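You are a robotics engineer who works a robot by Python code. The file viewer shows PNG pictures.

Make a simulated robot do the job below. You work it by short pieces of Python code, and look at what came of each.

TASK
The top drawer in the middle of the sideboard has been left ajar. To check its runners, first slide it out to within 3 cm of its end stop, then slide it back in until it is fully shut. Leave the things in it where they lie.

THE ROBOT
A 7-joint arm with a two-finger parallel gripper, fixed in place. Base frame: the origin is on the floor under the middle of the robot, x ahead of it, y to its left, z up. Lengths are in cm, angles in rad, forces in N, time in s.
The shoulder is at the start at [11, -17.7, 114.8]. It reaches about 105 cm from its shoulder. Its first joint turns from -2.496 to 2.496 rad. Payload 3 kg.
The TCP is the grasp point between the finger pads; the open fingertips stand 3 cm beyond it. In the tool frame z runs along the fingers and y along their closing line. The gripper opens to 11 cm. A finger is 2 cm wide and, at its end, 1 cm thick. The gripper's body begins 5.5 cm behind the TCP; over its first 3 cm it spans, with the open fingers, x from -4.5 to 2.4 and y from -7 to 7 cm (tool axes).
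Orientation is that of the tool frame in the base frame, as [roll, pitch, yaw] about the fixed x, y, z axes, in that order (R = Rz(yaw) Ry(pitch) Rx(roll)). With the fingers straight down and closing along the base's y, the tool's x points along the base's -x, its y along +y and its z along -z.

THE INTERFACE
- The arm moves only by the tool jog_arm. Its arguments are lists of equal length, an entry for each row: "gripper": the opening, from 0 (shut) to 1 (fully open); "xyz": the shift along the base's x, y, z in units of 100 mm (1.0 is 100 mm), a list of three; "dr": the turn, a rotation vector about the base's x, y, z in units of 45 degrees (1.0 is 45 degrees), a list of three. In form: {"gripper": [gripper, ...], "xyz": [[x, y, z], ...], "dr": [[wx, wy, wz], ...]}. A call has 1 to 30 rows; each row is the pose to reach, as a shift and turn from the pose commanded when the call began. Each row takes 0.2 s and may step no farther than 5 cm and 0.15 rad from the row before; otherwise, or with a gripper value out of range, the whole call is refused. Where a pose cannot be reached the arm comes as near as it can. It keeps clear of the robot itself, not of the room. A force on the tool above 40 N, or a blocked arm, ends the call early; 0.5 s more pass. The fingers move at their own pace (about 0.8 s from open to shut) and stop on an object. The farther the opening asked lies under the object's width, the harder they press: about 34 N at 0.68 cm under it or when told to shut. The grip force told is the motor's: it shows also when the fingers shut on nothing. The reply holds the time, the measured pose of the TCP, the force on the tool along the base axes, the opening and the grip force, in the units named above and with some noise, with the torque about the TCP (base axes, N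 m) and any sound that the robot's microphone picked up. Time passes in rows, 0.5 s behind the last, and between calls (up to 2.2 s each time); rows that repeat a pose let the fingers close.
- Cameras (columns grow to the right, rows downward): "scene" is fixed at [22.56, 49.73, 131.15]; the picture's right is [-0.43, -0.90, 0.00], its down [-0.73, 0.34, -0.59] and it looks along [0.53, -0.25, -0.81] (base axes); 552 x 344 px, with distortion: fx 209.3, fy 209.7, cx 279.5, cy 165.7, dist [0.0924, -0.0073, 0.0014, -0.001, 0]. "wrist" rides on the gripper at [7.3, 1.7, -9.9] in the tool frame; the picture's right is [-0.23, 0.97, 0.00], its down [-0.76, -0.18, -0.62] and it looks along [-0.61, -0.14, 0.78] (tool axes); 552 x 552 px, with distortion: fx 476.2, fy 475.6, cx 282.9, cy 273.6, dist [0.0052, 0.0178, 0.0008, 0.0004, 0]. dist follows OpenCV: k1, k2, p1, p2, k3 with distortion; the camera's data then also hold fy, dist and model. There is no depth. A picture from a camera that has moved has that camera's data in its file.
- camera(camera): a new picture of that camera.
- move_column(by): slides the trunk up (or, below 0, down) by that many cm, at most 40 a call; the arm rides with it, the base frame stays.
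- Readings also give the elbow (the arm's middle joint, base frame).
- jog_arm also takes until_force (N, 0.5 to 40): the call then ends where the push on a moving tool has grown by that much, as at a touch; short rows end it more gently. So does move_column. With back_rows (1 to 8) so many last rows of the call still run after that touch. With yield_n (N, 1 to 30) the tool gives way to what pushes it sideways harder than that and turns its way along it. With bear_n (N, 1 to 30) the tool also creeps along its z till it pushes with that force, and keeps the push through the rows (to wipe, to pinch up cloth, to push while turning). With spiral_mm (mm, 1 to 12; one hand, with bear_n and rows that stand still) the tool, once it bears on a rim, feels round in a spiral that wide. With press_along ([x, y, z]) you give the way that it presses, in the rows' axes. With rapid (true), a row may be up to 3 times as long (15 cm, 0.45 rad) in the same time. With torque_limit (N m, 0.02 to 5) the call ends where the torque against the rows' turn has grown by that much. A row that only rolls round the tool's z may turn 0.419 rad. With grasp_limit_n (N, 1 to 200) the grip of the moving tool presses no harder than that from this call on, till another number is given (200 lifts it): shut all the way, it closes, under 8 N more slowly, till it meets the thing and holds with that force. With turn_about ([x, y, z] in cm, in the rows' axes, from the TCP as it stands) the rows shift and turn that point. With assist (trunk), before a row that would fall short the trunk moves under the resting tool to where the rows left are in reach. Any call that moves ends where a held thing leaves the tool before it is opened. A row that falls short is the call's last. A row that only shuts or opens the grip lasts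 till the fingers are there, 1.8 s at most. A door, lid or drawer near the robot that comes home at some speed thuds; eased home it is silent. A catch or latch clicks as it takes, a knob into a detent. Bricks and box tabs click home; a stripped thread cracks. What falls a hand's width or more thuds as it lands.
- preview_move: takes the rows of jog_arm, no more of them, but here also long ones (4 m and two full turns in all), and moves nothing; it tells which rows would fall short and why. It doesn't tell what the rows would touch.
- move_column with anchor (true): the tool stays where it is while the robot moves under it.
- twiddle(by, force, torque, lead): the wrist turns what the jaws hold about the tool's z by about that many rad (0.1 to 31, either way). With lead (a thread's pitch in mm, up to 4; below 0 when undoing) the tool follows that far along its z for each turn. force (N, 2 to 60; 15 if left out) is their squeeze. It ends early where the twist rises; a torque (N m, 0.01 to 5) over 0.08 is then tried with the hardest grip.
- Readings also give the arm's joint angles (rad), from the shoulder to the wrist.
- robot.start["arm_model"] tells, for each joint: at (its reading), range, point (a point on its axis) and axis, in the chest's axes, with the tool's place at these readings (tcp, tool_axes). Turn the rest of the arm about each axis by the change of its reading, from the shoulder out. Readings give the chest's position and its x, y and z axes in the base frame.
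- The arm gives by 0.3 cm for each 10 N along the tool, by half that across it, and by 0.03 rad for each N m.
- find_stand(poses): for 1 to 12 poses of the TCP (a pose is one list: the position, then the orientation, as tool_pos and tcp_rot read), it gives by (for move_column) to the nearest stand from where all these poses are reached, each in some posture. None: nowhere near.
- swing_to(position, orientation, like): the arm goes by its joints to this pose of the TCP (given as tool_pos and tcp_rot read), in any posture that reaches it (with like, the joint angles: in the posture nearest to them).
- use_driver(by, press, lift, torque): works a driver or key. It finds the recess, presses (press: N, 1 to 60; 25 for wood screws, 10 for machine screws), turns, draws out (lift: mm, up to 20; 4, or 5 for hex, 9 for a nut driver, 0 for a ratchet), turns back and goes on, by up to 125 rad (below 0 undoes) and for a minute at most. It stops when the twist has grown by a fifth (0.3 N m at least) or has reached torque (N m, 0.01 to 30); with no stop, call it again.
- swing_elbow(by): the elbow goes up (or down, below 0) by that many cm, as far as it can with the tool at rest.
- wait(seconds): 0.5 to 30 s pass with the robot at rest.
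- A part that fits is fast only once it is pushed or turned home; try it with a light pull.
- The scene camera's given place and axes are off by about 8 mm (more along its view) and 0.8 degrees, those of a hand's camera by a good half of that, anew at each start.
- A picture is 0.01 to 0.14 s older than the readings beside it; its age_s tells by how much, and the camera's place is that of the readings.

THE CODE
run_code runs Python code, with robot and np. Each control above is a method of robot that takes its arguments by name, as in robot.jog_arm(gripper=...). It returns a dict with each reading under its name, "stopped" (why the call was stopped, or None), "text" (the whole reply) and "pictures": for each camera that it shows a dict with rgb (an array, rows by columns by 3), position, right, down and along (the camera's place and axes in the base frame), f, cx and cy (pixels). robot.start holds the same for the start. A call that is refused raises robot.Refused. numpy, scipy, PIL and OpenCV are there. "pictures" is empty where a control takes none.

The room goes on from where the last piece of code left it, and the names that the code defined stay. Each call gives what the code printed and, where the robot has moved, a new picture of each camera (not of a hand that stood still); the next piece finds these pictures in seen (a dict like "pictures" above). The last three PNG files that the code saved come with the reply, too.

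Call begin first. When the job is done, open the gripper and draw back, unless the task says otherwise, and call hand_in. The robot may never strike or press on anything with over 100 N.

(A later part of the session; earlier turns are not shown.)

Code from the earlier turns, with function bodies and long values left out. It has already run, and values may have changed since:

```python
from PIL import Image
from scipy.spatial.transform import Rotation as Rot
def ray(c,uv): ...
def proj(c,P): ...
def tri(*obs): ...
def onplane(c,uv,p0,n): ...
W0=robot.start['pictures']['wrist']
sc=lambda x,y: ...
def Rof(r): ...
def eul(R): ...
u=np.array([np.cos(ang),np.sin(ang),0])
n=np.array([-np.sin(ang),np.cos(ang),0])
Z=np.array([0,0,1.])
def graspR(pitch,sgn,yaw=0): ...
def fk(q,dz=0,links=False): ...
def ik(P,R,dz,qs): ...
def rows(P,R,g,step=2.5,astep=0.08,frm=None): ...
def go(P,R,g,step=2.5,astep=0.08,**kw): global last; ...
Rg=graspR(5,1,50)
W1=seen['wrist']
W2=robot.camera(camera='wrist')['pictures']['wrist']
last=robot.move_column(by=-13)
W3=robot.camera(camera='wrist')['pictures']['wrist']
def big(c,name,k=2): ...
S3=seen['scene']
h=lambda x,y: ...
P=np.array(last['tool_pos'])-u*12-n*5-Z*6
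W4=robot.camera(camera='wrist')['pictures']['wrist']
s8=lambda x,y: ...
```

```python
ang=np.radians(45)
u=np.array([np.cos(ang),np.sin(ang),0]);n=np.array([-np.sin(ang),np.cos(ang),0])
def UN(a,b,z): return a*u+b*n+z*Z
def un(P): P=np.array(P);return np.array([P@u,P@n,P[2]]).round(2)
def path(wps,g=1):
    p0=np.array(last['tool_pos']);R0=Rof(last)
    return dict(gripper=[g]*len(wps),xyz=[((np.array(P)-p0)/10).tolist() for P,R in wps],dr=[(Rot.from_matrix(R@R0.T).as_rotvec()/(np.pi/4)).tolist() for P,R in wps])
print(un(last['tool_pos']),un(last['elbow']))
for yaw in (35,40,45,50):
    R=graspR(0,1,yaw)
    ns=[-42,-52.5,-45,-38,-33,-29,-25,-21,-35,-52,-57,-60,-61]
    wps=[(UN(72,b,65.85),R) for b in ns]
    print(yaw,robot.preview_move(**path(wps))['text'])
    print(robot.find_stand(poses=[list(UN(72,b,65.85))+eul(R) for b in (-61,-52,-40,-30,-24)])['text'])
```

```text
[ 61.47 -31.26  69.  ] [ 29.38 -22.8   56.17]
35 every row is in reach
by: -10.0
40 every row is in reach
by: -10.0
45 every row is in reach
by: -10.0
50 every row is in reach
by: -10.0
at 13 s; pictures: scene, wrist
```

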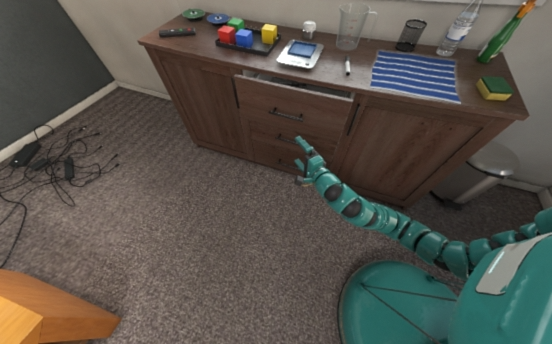

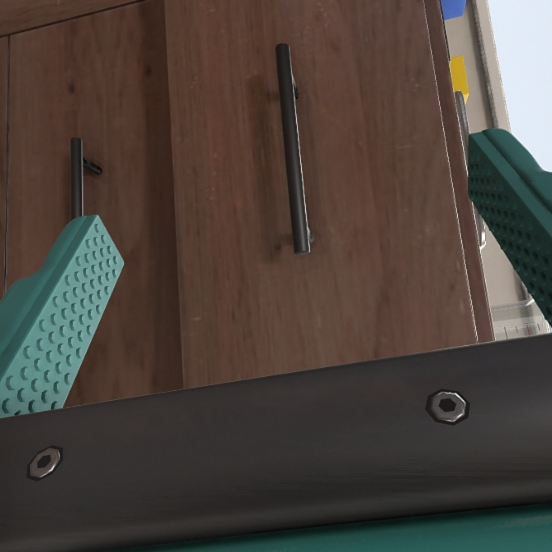

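```python
Rg=graspR(0,1,40)
last=robot.move_column(by=-4);print(last['text'])
r=go(UN(72,-44,65.85),Rg,1,step=1.5)
print(un(last['tool_pos']),un(last['elbow']))
W5=robot.camera(camera='wrist')['pictures']['wrist'];big(W5,'w5.png')
```

```text
clock: 13.9
tool_pos: [65.52, 21.46, 65.06]
tcp_rot: [1.656, 0.001, 1.641]
contact_force: [-0.1, 0.1, -0.5]
moment: [0.0, -0.01, -0.03]
opening: 11.0
finger_force: 0.1
joint angles: [-1.236, 0.225, 0.469, 0.461, 2.85, 0.525, -0.819]
elbow: [37.13, 4.98, 51.8]
trunk travel left (down, up): [-11.8, 77.2]
chest position: [0.06, 0.02, 72.72]
chest axes: [[1.0, 0.0, -0.0014], [0.0, 1.0, 0.0001], [0.0014, -0.0001, 1.0]]
clock: 16.8
tool_pos: [82.03, 19.73, 65.7]
tcp_rot: [1.572, -0.003, 1.484]
contact_force: [0.6, 0.2, -0.8]
moment: [0.03, 0.01, -0.03]
opening: 11.0
finger_force: 0.0
joint angles: [-1.121, 0.389, 0.307, 0.225, 2.328, 0.305, -0.714]
elbow: [42.13, 11.34, 55.59]
joints allow a turn about the tool's z of: [3.665, -3.316]
trunk travel left (down, up): [-11.8, 77.2]
chest position: [0.15, 0.02, 71.21]
chest axes: [[1.0, 0.0, -0.0018], [0.0, 1.0, -0.0001], [0.0018, 0.0001, 1.0]]
[ 71.96 -44.05  65.7 ] [ 37.81 -21.77  55.59]
at 17 s; pictures: scene, wrist, w5.png
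```

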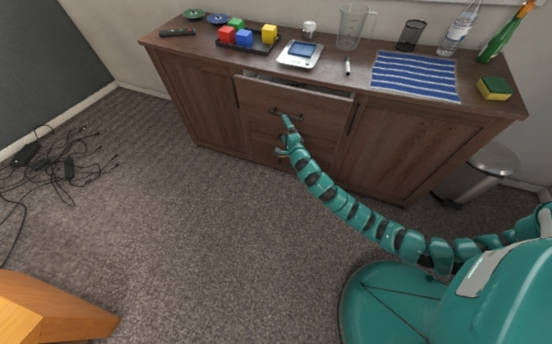

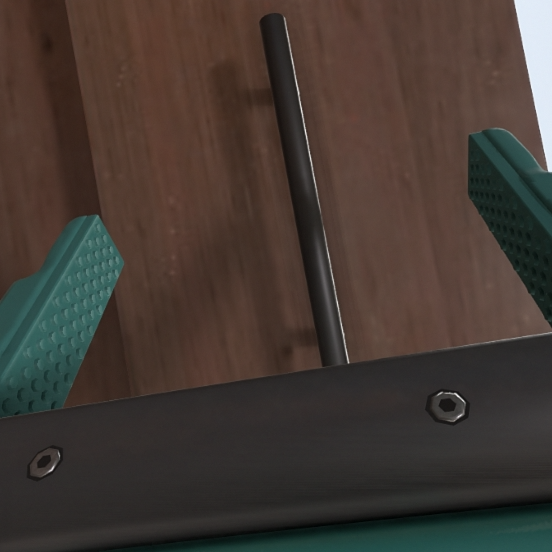

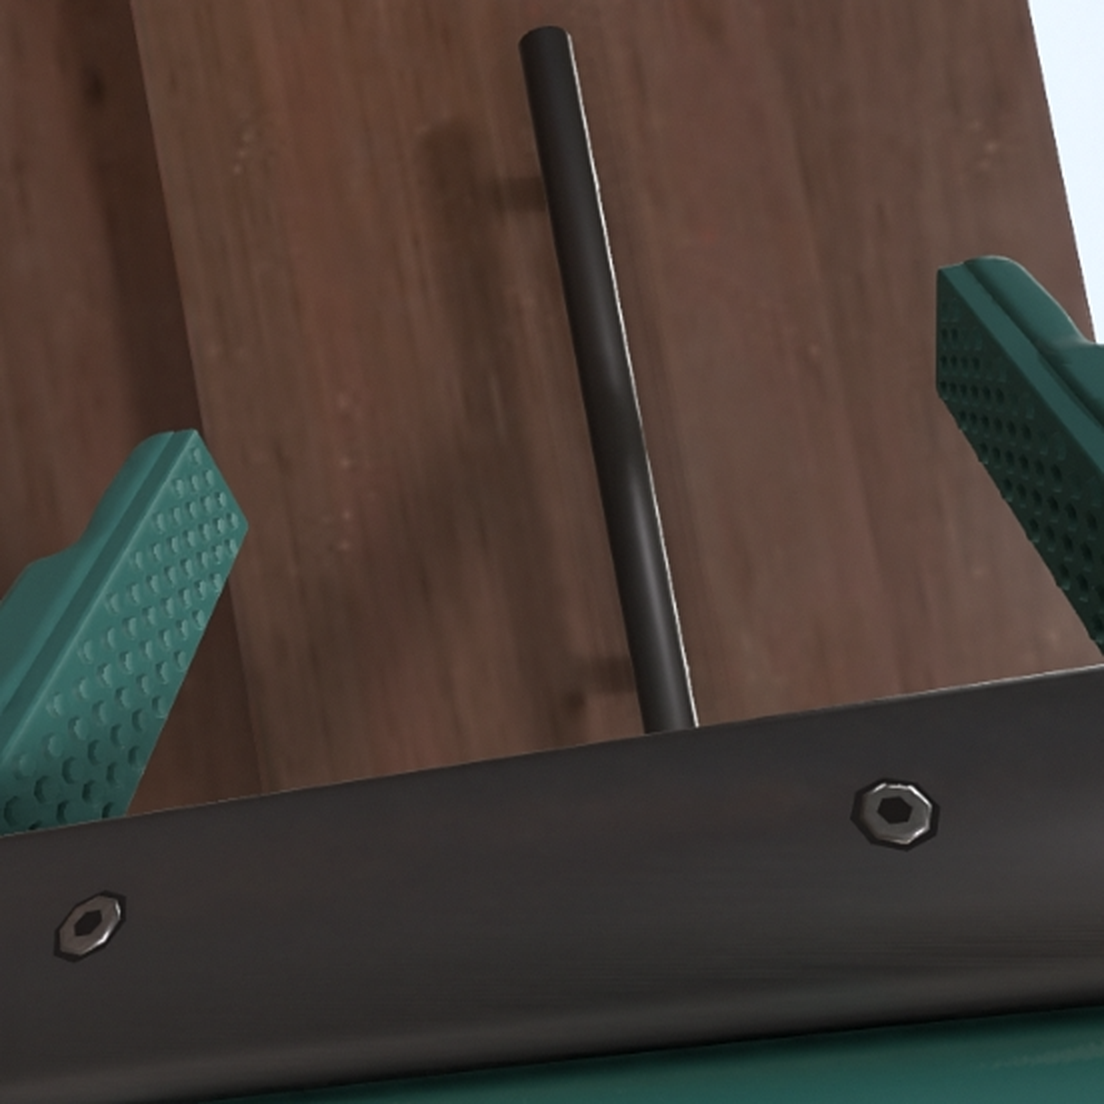

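```python
for obs in [((W3,h(481,441)),(W5,h(544,33))),((W4,h(564,90)),(W5,h(544,33))),((W3,h(481,441)),(W4,h(564,90)),(W5,h(544,33)))]:
    P,e=tri(*obs);print(un(P),e)
p=np.array(last['tool_pos']);R=Rof(last)
for x in (1,-1):
  for y in (-5.5,5.5): print(x,y,(proj(W5,p+R@[x,y,3])[0]*2).round(0))
for uv in [(544,33),(600,360),(670,728)]:
    print(un(onplane(W5,h(*uv),-53*n,n)))
```

```text
[ 83.21 -52.26  65.9 ] [0.14, 0.14]
[ 83.74 -52.94  65.76] [0.01, 0.01]
[ 83.2  -52.23  65.9 ] [0.15, 0.02, 0.13]
1 -5.5 [222. 429.]
1 5.5 [944. 275.]
-1 -5.5 [275. 527.]
-1 5.5 [943. 397.]
[ 83.77 -53.    65.75]
[ 76.15 -53.    65.68]
[ 67.77 -53.    65.74]
at 17 s; pictures: none, as the robot has not moved
```

```python
r=go(UN(72.5,-48,66.05),Rg,0.45,step=1)
r=go(UN(72.5,-52.1,66.05),Rg,0.45,step=0.4,until_force=5)
print(un(last['tool_pos']),un(last['elbow']))
W6=robot.camera(camera='wrist')['pictures']['wrist'];big(W6,'w6.png')
S=robot.camera(camera='scene')['pictures']['scene']
Image.fromarray(S['rgb'][50:190,210:390]).resize((1080,840),Image.LANCZOS).save('s.png')
```

```text
clock: 18.3
tool_pos: [85.25, 17.32, 66.04]
tcp_rot: [1.568, 0.003, 1.482]
contact_force: [-0.1, 1.2, 0.3]
moment: [0.04, 0.01, 0.02]
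opening: 4.98
finger_force: 0.0
joint angles: [-1.084, 0.41, 0.316, 0.195, 2.323, 0.271, -0.703]
elbow: [44.39, 10.27, 56.78]
joints allow a turn about the tool's z of: [3.665, -3.316]
trunk travel left (down, up): [-10.5, 78.5]
chest position: [0.15, 0.01, 71.21]
chest axes: [[1.0, 0.0, -0.0019], [0.0, 1.0, -0.0001], [0.0019, 0.0001, 1.0]]
clock: 21.0
tool_pos: [88.08, 14.3, 66.15]
tcp_rot: [1.576, -0.001, 1.482]
contact_force: [-0.7, -0.7, 0.4]
moment: [-0.01, 0.01, 0.0]
opening: 4.98
finger_force: 0.0
joint angles: [-1.052, 0.429, 0.335, 0.168, 2.347, 0.236, -0.712]
elbow: [46.03, 8.55, 58.25]
joints allow a turn about the tool's z of: [3.665, -3.316]
trunk travel left (down, up): [-10.5, 78.5]
chest position: [0.16, 0.01, 71.21]
chest axes: [[1.0, 0.0, -0.002], [0.0, 1.0, 0.0], [0.002, 0.0, 1.0]]
[ 72.39 -52.17  66.15] [ 38.59 -26.5   58.25]
at 21 s; pictures: scene, wrist, w6.png, s.png
```

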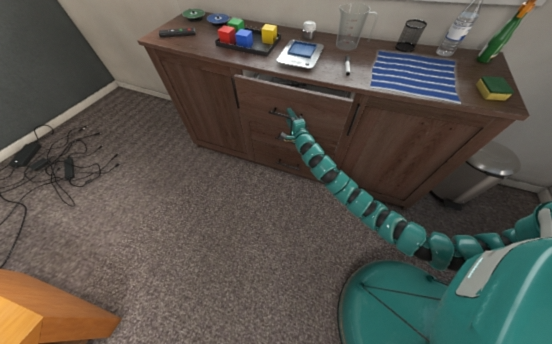

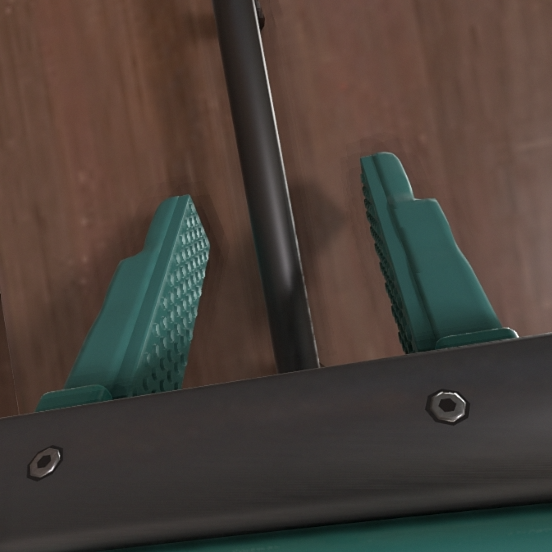

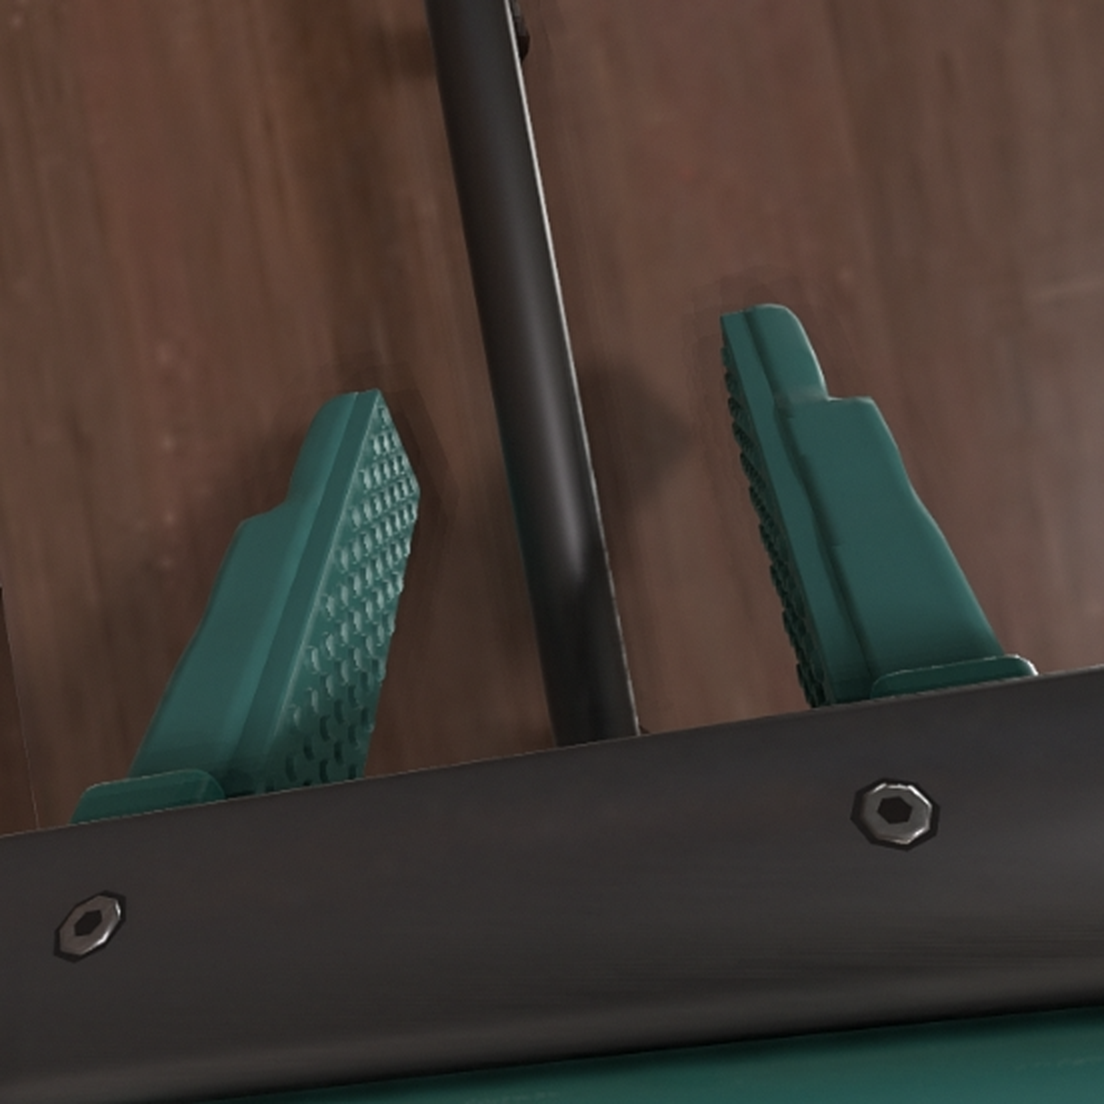

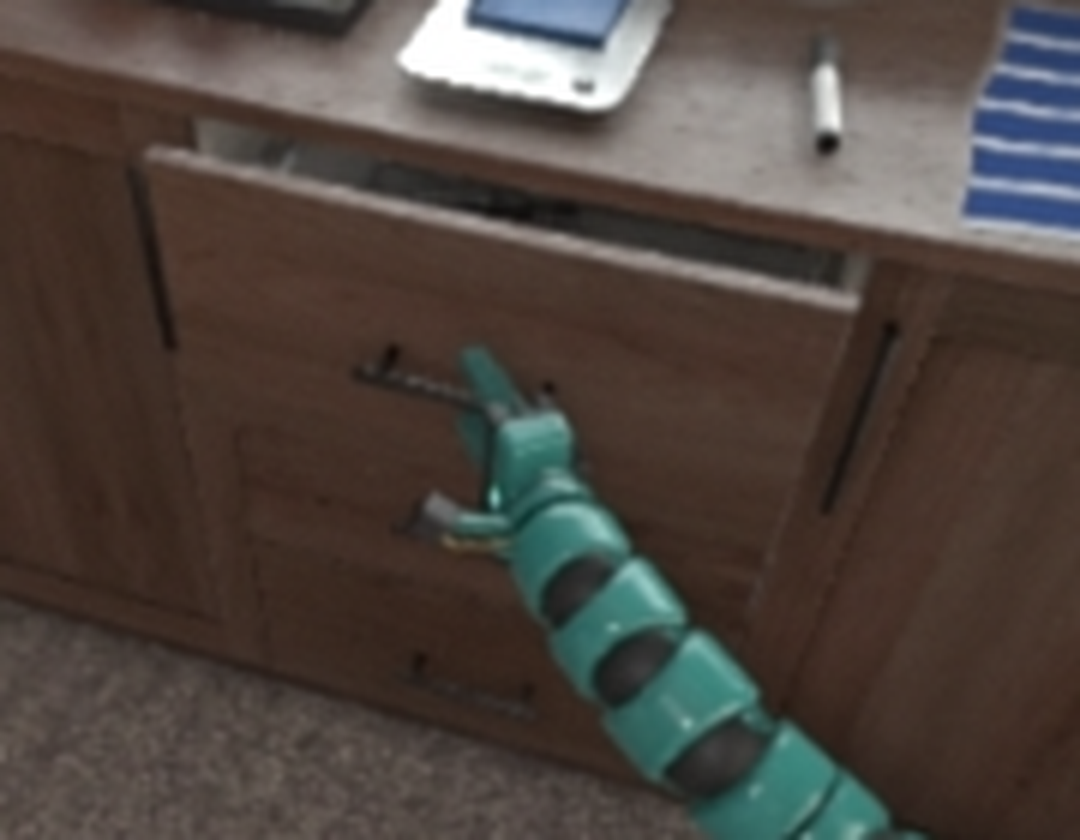

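```python
r=go(UN(72.5,-52.3,65.95),Rg,0.25,step=0.4,until_force=5)
last=robot.jog_arm(gripper=[0]*6,xyz=[[0,0,0]]*6,dr=[[0,0,0]]*6);print(last['text'])
print(un(last['tool_pos']),un(last['contact_force']))
grip0=un(last['tool_pos'])
```

```text
clock: 21.8
tool_pos: [88.28, 14.32, 65.79]
tcp_rot: [1.569, 0.003, 1.482]
contact_force: [0.2, -0.6, 0.3]
moment: [-0.03, -0.02, 0.0]
opening: 2.76
finger_force: 0.0
joint angles: [-1.042, 0.429, 0.326, 0.164, 2.321, 0.232, -0.693]
elbow: [46.36, 8.48, 57.98]
joints allow a turn about the tool's z of: [3.665, -3.491]
trunk travel left (down, up): [-10.5, 78.5]
chest position: [0.16, 0.01, 71.21]
chest axes: [[1.0, 0.0, -0.002], [0.0, 1.0, 0.0], [0.002, 0.0, 1.0]]
clock: 23.6
tool_pos: [88.22, 14.45, 66.04]
tcp_rot: [1.569, 0.003, 1.482]
contact_force: [-3.9, -2.1, 2.3]
mean force: [0.33, -0.08, 2.28]
moment: [0.21, -0.39, -0.02]
opening: 1.19
finger_force: 34.0
joint angles: [-1.042, 0.429, 0.326, 0.164, 2.321, 0.232, -0.693]
elbow: [46.51, 8.79, 58.01]
joints allow a turn about the tool's z of: [3.665, -3.491]
trunk travel left (down, up): [-10.5, 78.5]
chest position: [0.14, 0.01, 71.21]
chest axes: [[1.0, 0.0, -0.0017], [0.0, 1.0, 0.0001], [0.0017, -0.0001, 1.0]]
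[ 72.6  -52.16  66.04] [-4.24  1.27  2.3 ]
at 24 s; pictures: scene, wrist
```

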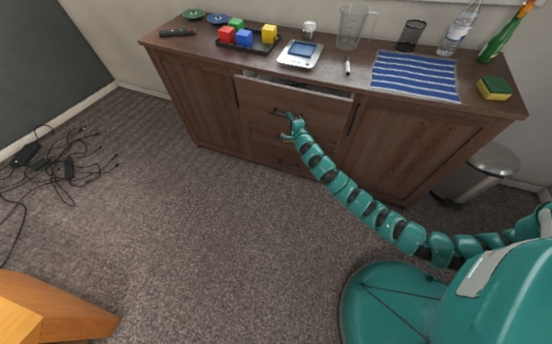

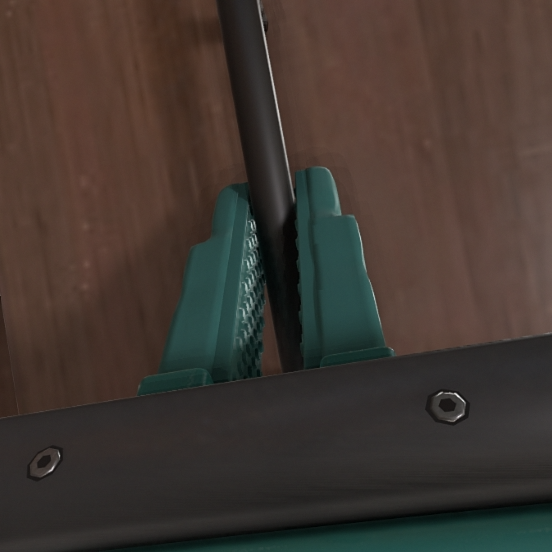

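```python
def slide(d,v=0.4,uf=15,corr=np.zeros(3),**kw):
    global last
    N=int(np.ceil(abs(d)/v))+2;N=min(N,30)
    w=np.ones(N)
    if N>=6: w[[0,-1]]=.33;w[[1,-2]]=.66
    s=np.cumsum(w)/w.sum()
    last=robot.jog_arm(gripper=[0]*N,xyz=[((n*d+corr)*t/10).tolist() for t in s],dr=[[0,0,0]]*N,until_force=uf,**kw)
    rep()
def rep():
    print('stopped',last['stopped'],'| pos',un(last['tool_pos']),'F',un(last['contact_force']),'M',last['moment'],'open',last['opening'],'elbow',un(last['elbow']),'rot',last['tcp_rot'])
    print('   ',[l for l in last['text'].split('\n') if not l.startswith(('clock','tool_pos','tcp_rot','contact_force','moment','opening','finger_force','elbow','chest','trunk','joints allow'))])
Wg=seen['wrist']
slide(4,0.3,15)
```

```text
stopped stopped in row 5: the force on the tool changed by as much as was asked; the commanded pose now lies on the row's line, as far along as the tool got | pos [ 72.6  -52.15  66.04] F [-1.34 -0.78  0.1 ] M [0.07, -0.19, -0.14] open 1.19 elbow [ 39.1  -26.67  58.01] rot [1.569, 0.003, 1.482]
    ['joint angles: [-1.04, 0.429, 0.326, 0.164, 2.32, 0.234, -0.693]', "stopped in row 5: the force on the tool changed by as much as was asked; the commanded pose now lies on the row's line, as far along as the tool got"]
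at 25 s; pictures: scene, wrist
```

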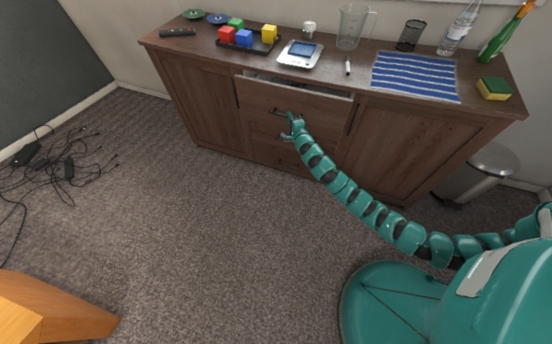

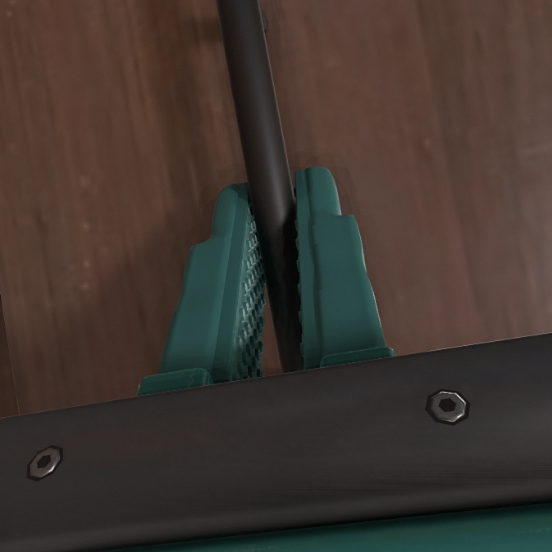

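```python
def nudge(d,uf=None):
    global last
    kw={} if uf is None else dict(until_force=uf)
    last=robot.jog_arm(gripper=[0]*4,xyz=[(n*d/10).tolist()]*4,dr=[[0,0,0]]*4,**kw)
    mf=last.get('mean force',last['contact_force'])
    print('pos',un(last['tool_pos']),'meanF',un(mf),'F',un(last['contact_force']),'M',last['moment'],last['opening'],last['stopped'])
    return un(mf)
for i in range(7):
    f=nudge(0.15)
    if abs(f[1])>22 or last['stopped']: break
```

```text
pos [ 72.6  -52.15  66.04] meanF [ 3.54 -4.82  3.43] F [ 3.46 -6.43  2.7 ] M [-0.01, 0.0, 0.11] 1.19 None
pos [ 72.6  -52.15  66.04] meanF [ 2.15 -6.93  3.37] F [-0.57 -5.37  3.3 ] M [0.24, -0.35, -0.18] 1.19 None
pos [ 72.6  -52.13  66.04] meanF [  5.67 -10.49   3.6 ] F [  5.52 -10.47   2.4 ] M [0.1, -0.28, -0.09] 1.19 None
pos [ 72.58 -52.03  66.04] meanF [  4.62 -12.65   3.05] F [  5.66 -13.58   3.3 ] M [-0.19, 0.26, 0.27] 1.19 None
pos [ 72.6  -52.05  66.03] meanF [  5.54 -12.53   2.89] F [  7.57 -12.8    4.6 ] M [-0.05, 0.07, -0.01] 1.19 None
pos [ 72.66 -51.88  65.99] meanF [  4.67 -12.39   2.88] F [  2.26 -10.32   2.9 ] M [-0.04, 0.11, -0.01] 1.19 None
pos [ 72.63 -51.79  66.01] meanF [  4.98 -12.43   2.58] F [  7.   -13.08   2.3 ] M [-0.08, 0.12, 0.15] 1.19 None
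at 31 s; pictures: scene, wrist
```

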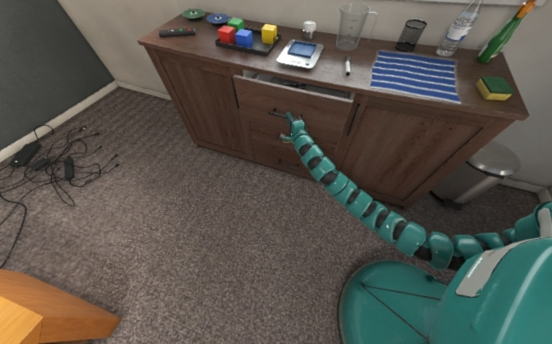

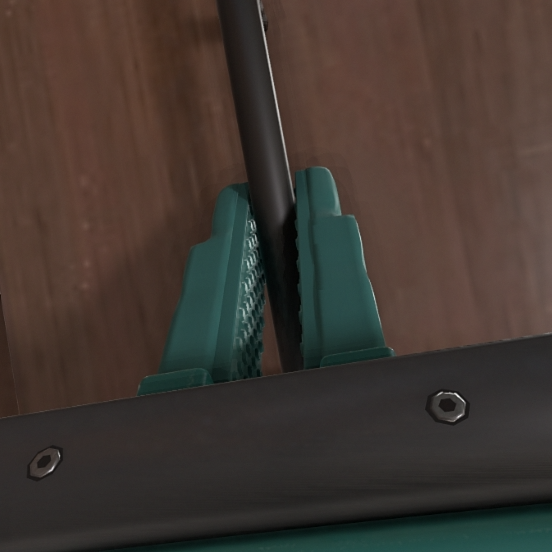

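```python
slide(6,0.3,12,corr=u*0.05+Z*0.05)
f=nudge(0)
```

```text
stopped None | pos [ 72.56 -45.68  65.98] F [  0.71 -12.16   0.3 ] M [0.0, -0.14, 0.13] open 1.19 elbow [ 38.88 -22.63  56.41] rot [1.571, 0.0, 1.478]
    ['joint angles: [-1.082, 0.403, 0.288, 0.209, 2.286, 0.291, -0.7]']
pos [ 72.56 -45.65  65.98] meanF [ 1.710e+00 -1.196e+01  1.000e-02] F [  1.84 -10.18  -0.1 ] M [0.05, -0.06, 0.07] 1.19 None
at 37 s; pictures: scene, wrist
```

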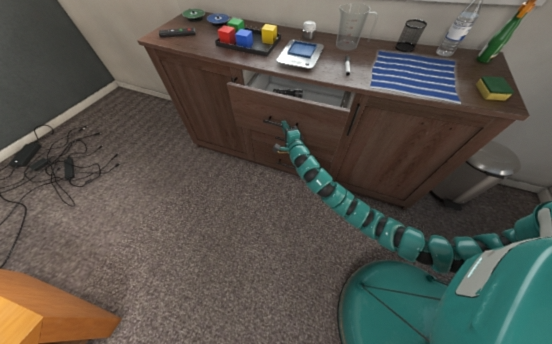

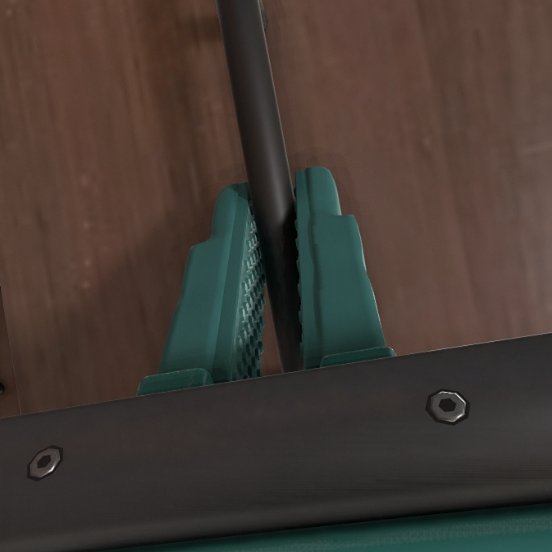

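```python
def crop(name='s.png',box=(190,50,400,200),k=6):
    S=robot.camera(camera='scene')['pictures']['scene']
    im=Image.fromarray(S['rgb']).crop(box);im.resize((im.width*k,im.height*k),Image.LANCZOS).save(name);return S
Sa=crop('a.png')
slide(7,0.3,12)
f=nudge(0)
Sb=crop('b.png')
```

```text
stopped None | pos [ 72.55 -38.92  66.05] F [  1.06 -12.37  -0.2 ] M [0.06, -0.13, -0.03] open 1.19 elbow [ 38.67 -17.98  55.52] rot [1.569, 0.002, 1.474]
    ['joint angles: [-1.129, 0.393, 0.241, 0.23, 2.183, 0.335, -0.677]']
pos [ 72.54 -38.87  66.05] meanF [  0.93 -12.46  -0.02] F [  0.28 -12.16   0.4 ] M [-0.11, 0.21, 0.17] 1.19 None
at 43 s; pictures: scene, wrist, a.png, b.png
```

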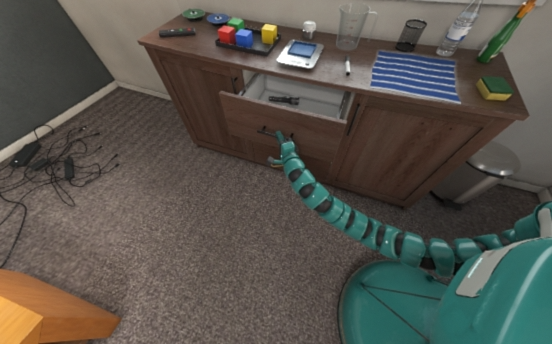

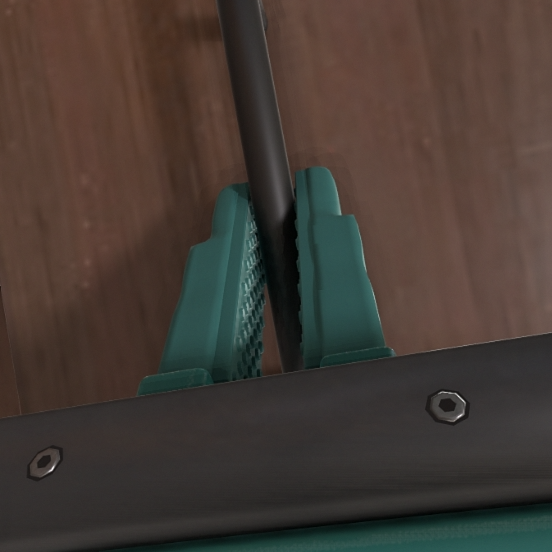

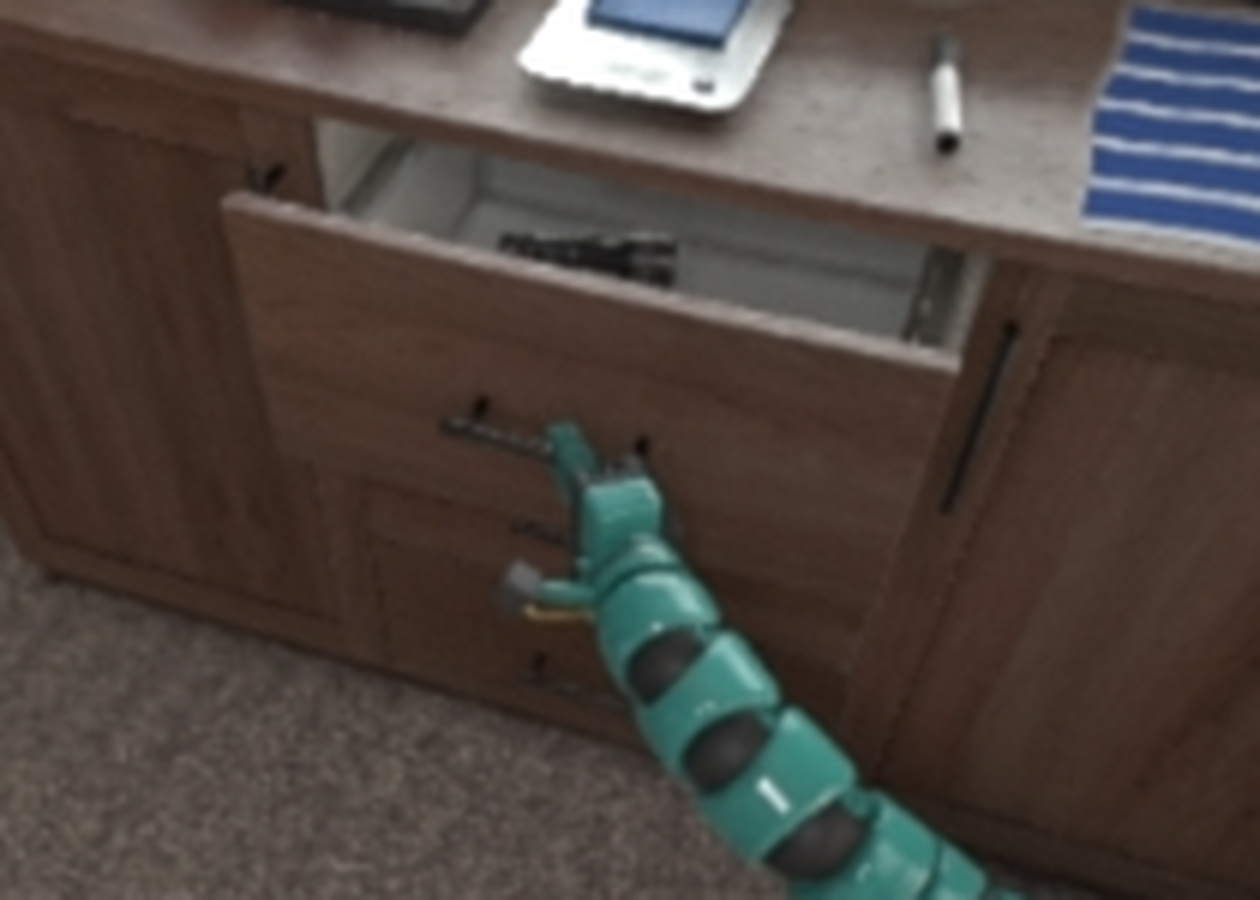

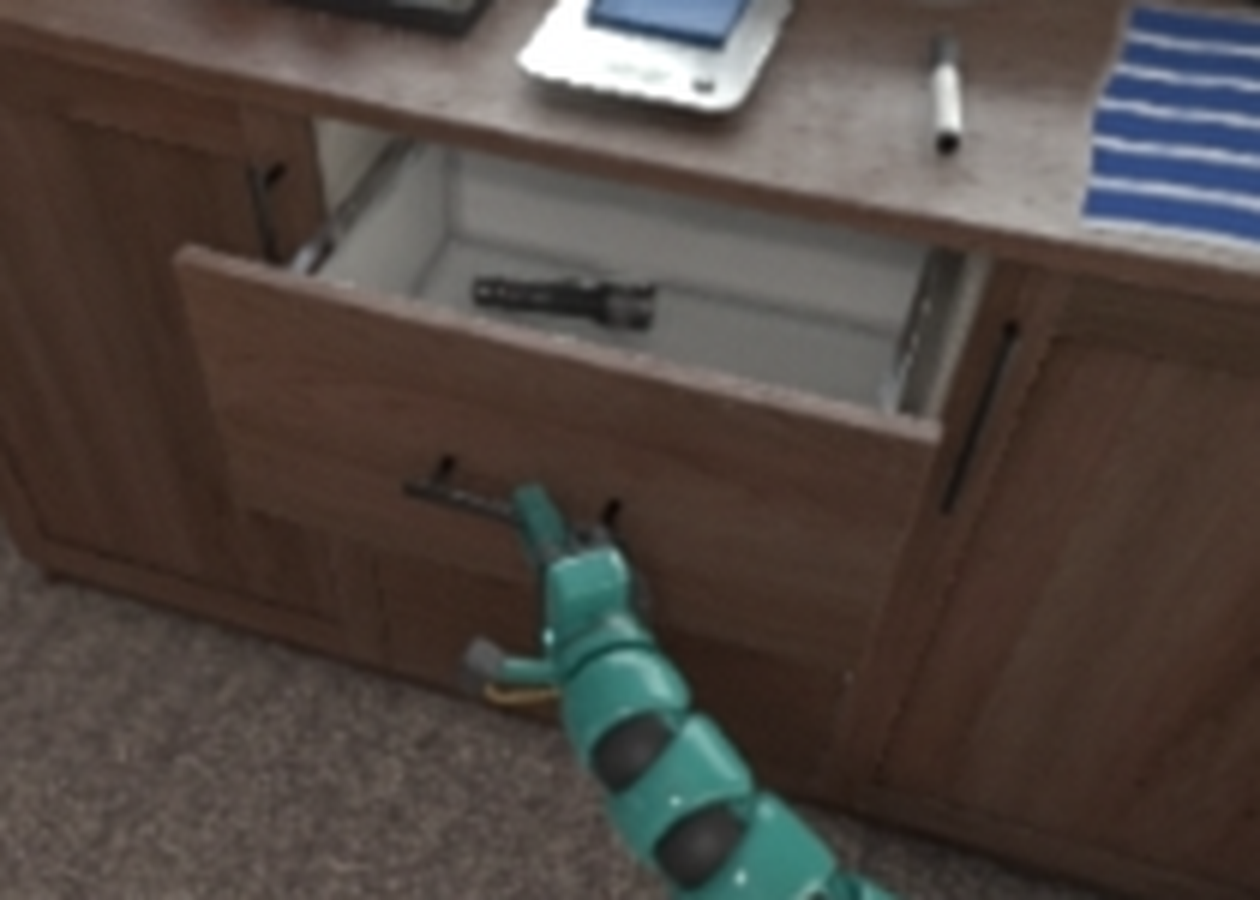

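```python
slide(5.4,0.2,10)
f=nudge(0)
Sc=crop('b.png')
```

```text
stopped None | pos [ 72.57 -33.48  66.  ] F [ -0.57 -12.87   0.4 ] M [-0.11, 0.23, 0.12] open 1.19 elbow [ 38.78 -14.22  55.41] rot [1.569, 0.002, 1.474]
    ['joint angles: [-1.173, 0.394, 0.202, 0.23, 2.08, 0.361, -0.642]']
pos [ 72.58 -33.43  66.  ] meanF [  0.1  -12.53   0.18] F [  0.57 -11.6   -0.3 ] M [0.05, -0.09, -0.08] 1.19 None
at 51 s; pictures: scene, wrist, b.png
```

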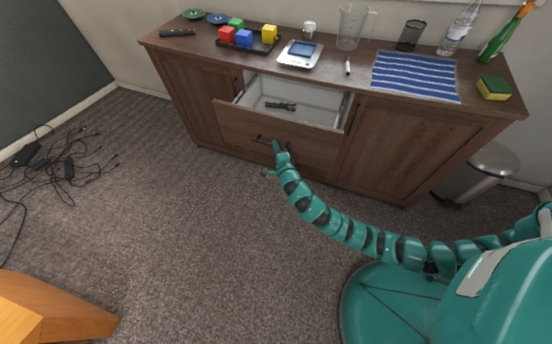

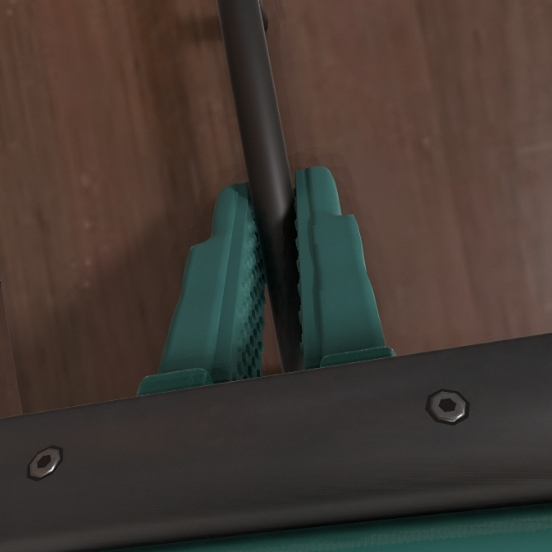

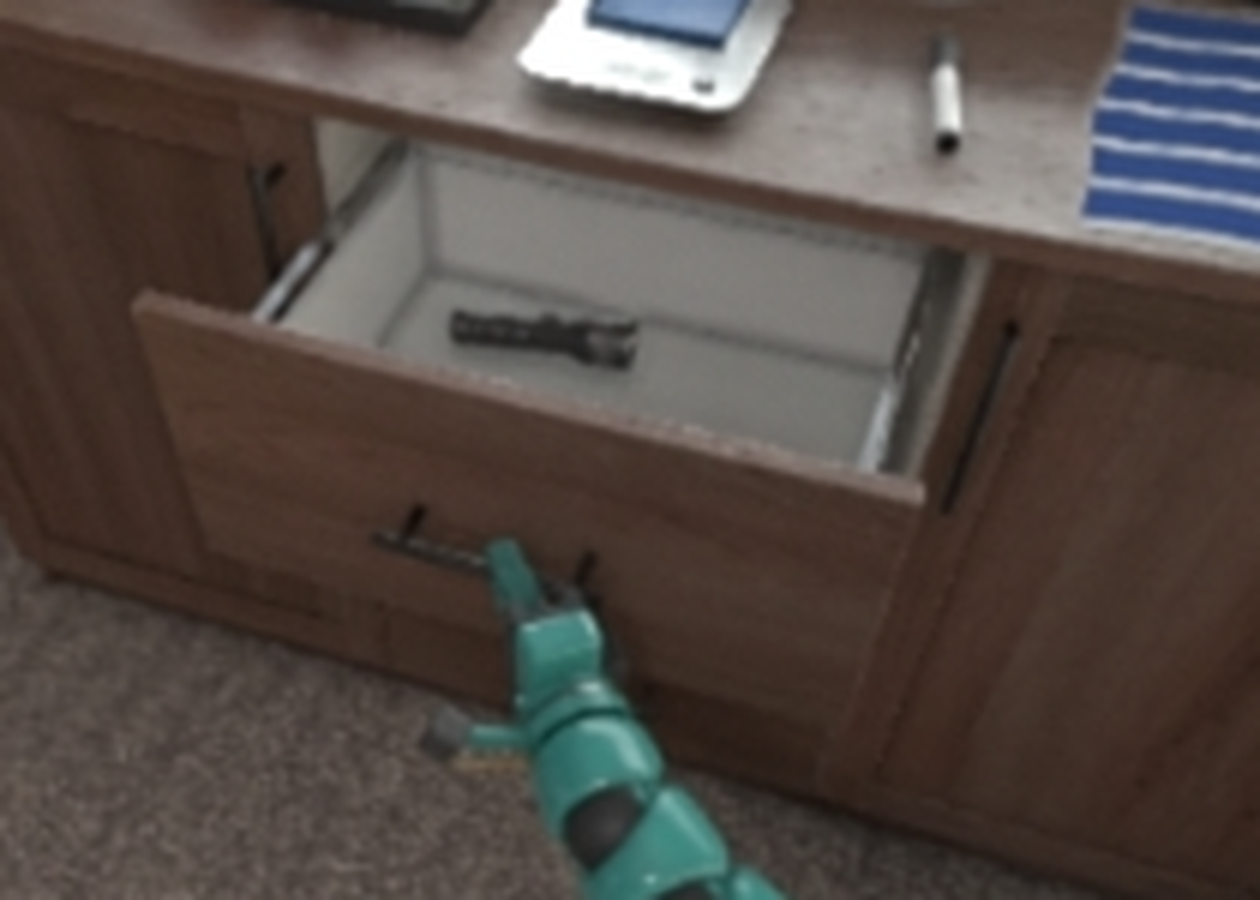

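```python
slide(5.4,0.2,10)
f=nudge(0)
Sc=crop('b.png')
```

```text
stopped None | pos [ 72.75 -27.98  65.82] F [ -1.56 -12.87  -0.3 ] M [-0.03, 0.06, 0.01] open 1.19 elbow [38.25 -9.98 55.76] rot [1.569, 0.001, 1.472]
    ['joint angles: [-1.218, 0.403, 0.166, 0.22, 1.972, 0.382, -0.592]']
pos [ 72.76 -27.94  65.82] meanF [ -1.08 -12.1   -0.04] F [ -2.12 -12.02   0.2 ] M [-0.03, 0.14, 0.16] 1.19 None
at 58 s; pictures: scene, wrist, b.png
```

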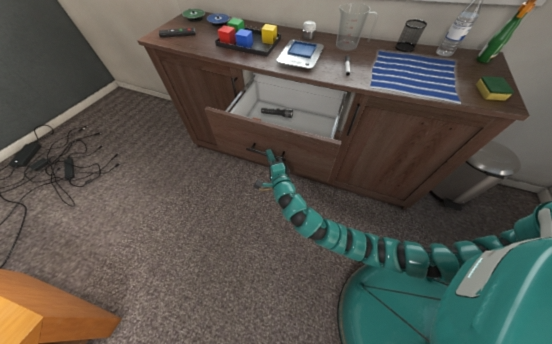

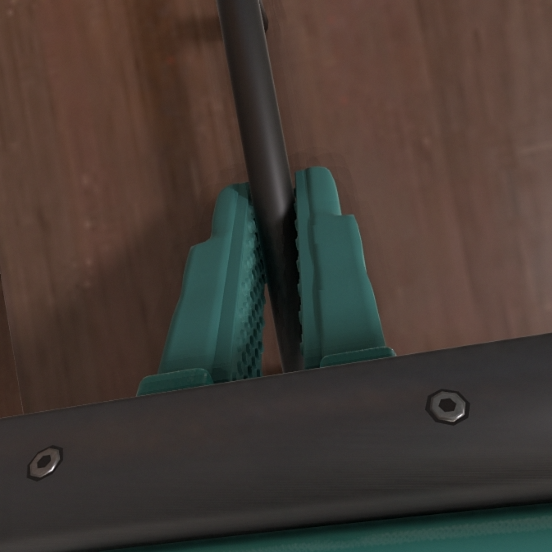

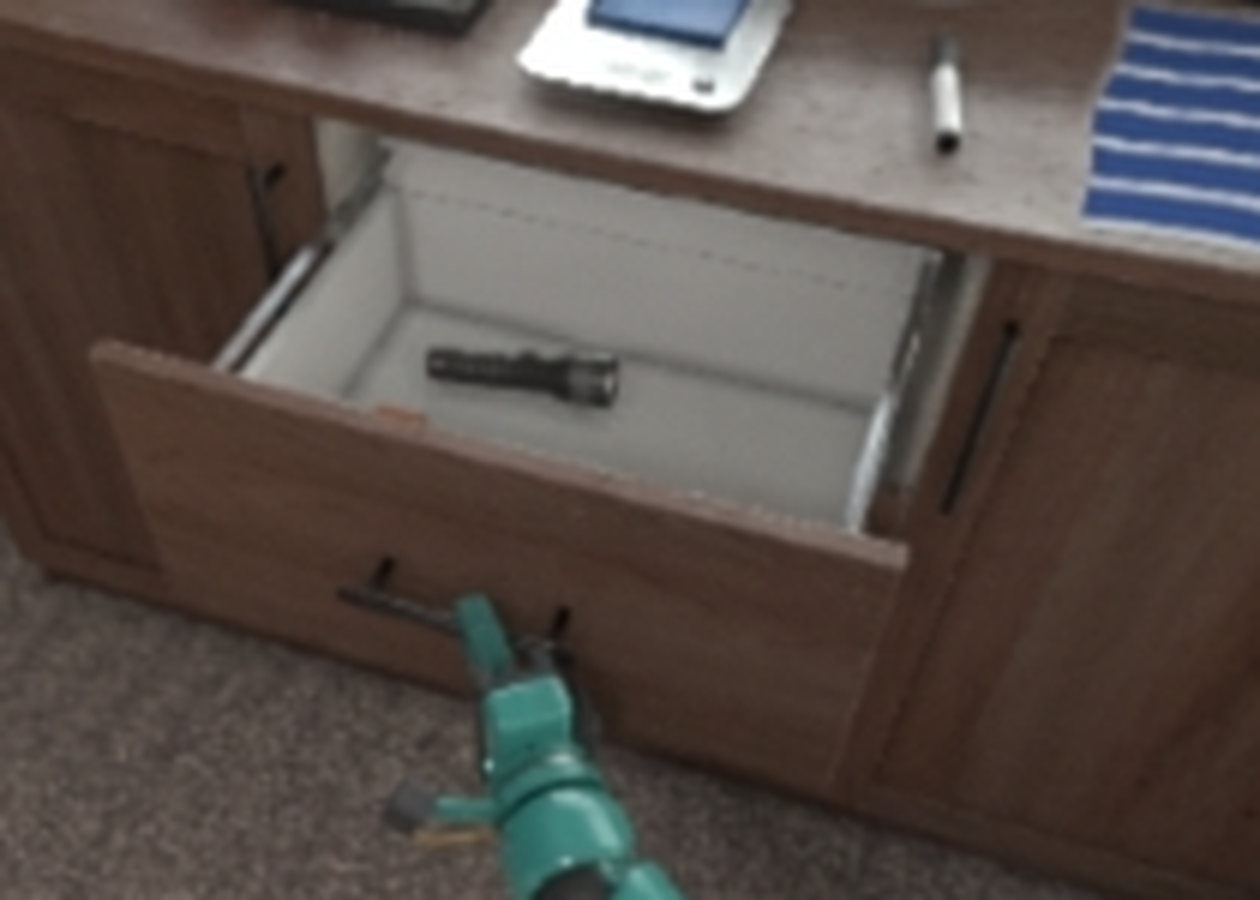

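```python
print(robot.preview_move(gripper=[0]*6,xyz=[(n*d/10).tolist() for d in (2,4,6,8,10,12)],dr=[[0,0,0]]*6)['text'])
slide(4,0.15,10)
f=nudge(0)
Sc=crop('b.png')
```

```text
every row is in reach
stopped stopped in row 18: the force on the tool changed by as much as was asked; the commanded pose now lies on the row's line, as far along as the tool got | pos [ 72.64 -26.27  65.86] F [-0.92 -3.18  0.5 ] M [-0.08, 0.21, 0.05] open 1.19 elbow [38.4  -8.9  56.17] rot [1.574, 0.0, 1.473]
    ['joint angles: [-1.227, 0.407, 0.152, 0.216, 1.939, 0.389, -0.574]', "stopped in row 18: the force on the tool changed by as much as was asked; the commanded pose now lies on the row's line, as far along as the tool got"]
pos [ 72.64 -26.27  65.86] meanF [-1.99 -2.14 -0.16] F [-6.01 -3.04 -0.4 ] M [-0.04, 0.15, 0.23] 1.19 None
at 63 s; pictures: scene, wrist, b.png
```

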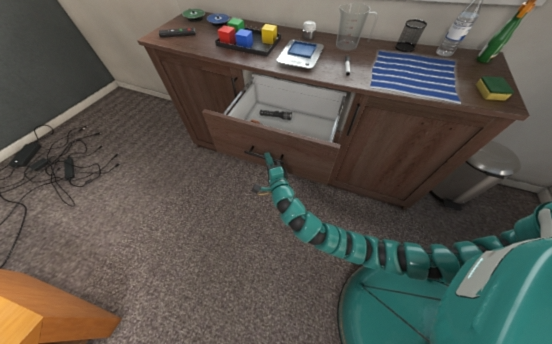

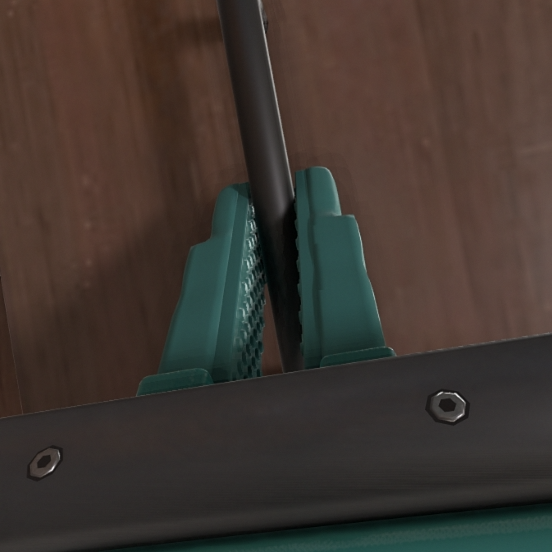

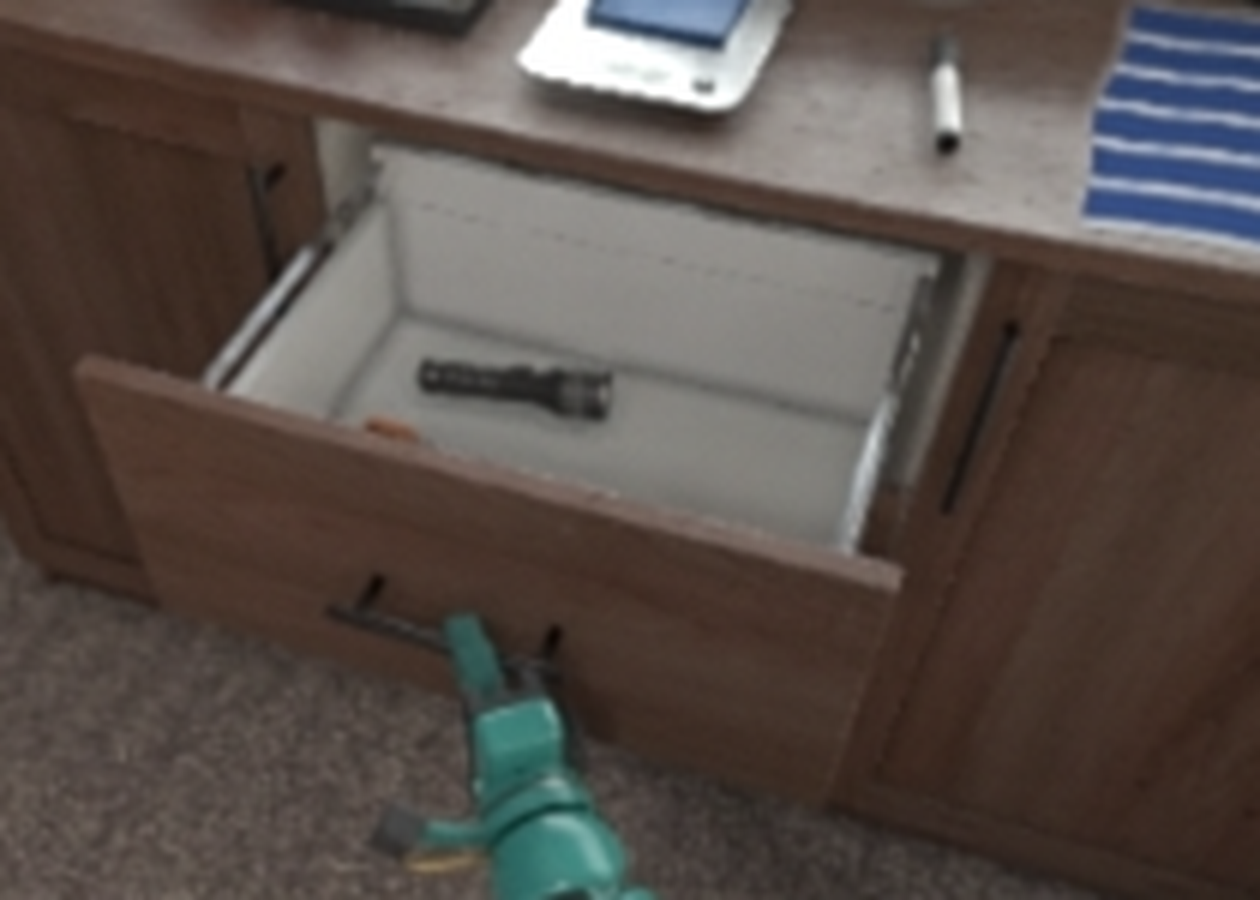

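```python
for i in range(10):
    f=nudge(0.15)
    if abs(f[1])>24 or last['stopped']: break
c6=lambda x,y:(190+x/6-.417,50+y/6-.417)
for name,uv,zs in [('front top L',(78,365),[77.3]),('front top R',(900,580),[77.3]),('back floor L',(405,313),[55,56,57]),('back top L',(375,150),[72,74,76]),('back top R',(935,265),[72,74,76])]:
    print(name,[un(onplane(Sc,c6(*uv),[0,0,z],Z)) for z in zs])
```

```text
pos [ 72.63 -26.26  65.86] meanF [-2.81 -3.71  0.04] F [-2.76 -4.88  0.7 ] M [-0.13, 0.33, -0.08] 1.19 None
pos [ 72.63 -26.26  65.85] meanF [-3.33 -7.69  0.5 ] F [-3.32 -6.86  1.1 ] M [-0.07, 0.11, -0.28] 1.19 None
pos [ 72.63 -26.26  65.85] meanF [-2.43 -9.2   0.37] F [-2.33 -9.55 -0.1 ] M [-0.05, 0.03, 0.02] 1.19 None
pos [ 72.64 -26.25  65.85] meanF [ -2.53 -12.13  -0.24] F [ -2.19 -12.66   0.2 ] M [-0.14, 0.17, 0.01] 1.19 None
pos [ 72.64 -26.25  65.85] meanF [ -1.56 -13.92  -0.04] F [ -0.28 -13.29   0.5 ] M [-0.09, 0.08, -0.07] 1.19 None
pos [ 72.65 -26.25  65.85] meanF [ -2.02 -17.15   0.23] F [ -1.41 -17.68   0.6 ] M [-0.16, 0.23, 0.08] 1.19 None
pos [ 72.64 -26.24  65.85] meanF [ -0.37 -19.     0.51] F [ -0.28 -19.52   0.2 ] M [-0.09, 0.02, -0.09] 1.19 None
pos [ 72.65 -26.23  65.85] meanF [ -2.24 -20.64   0.06] F [ -3.75 -21.43   0.4 ] M [-0.1, 0.18, -0.01] 1.19 None
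pos [ 72.65 -26.21  65.85] meanF [  0.91 -24.18  -0.07] F [  1.06 -24.54   0.3 ] M [-0.1, 0.08, -0.11] 1.19 None
front top L [array([101.33, -32.67,  77.3 ])]
front top R [array([ 48.01, -32.43,  77.3 ])]
back floor L [array([ 97.39, -71.54,  55.  ]), array([ 96.78, -70.35,  56.  ]), array([ 96.17, -69.16,  57.  ])]
back top L [array([ 97.73, -69.96,  72.  ]), array([ 96.16, -66.95,  74.  ]), array([ 94.58, -63.93,  76.  ])]
back top R [array([ 51.15, -69.96,  72.  ]), array([ 51.15, -66.94,  74.  ]), array([ 51.15, -63.93,  76.  ])]
at 71 s; pictures: scene, wrist
```

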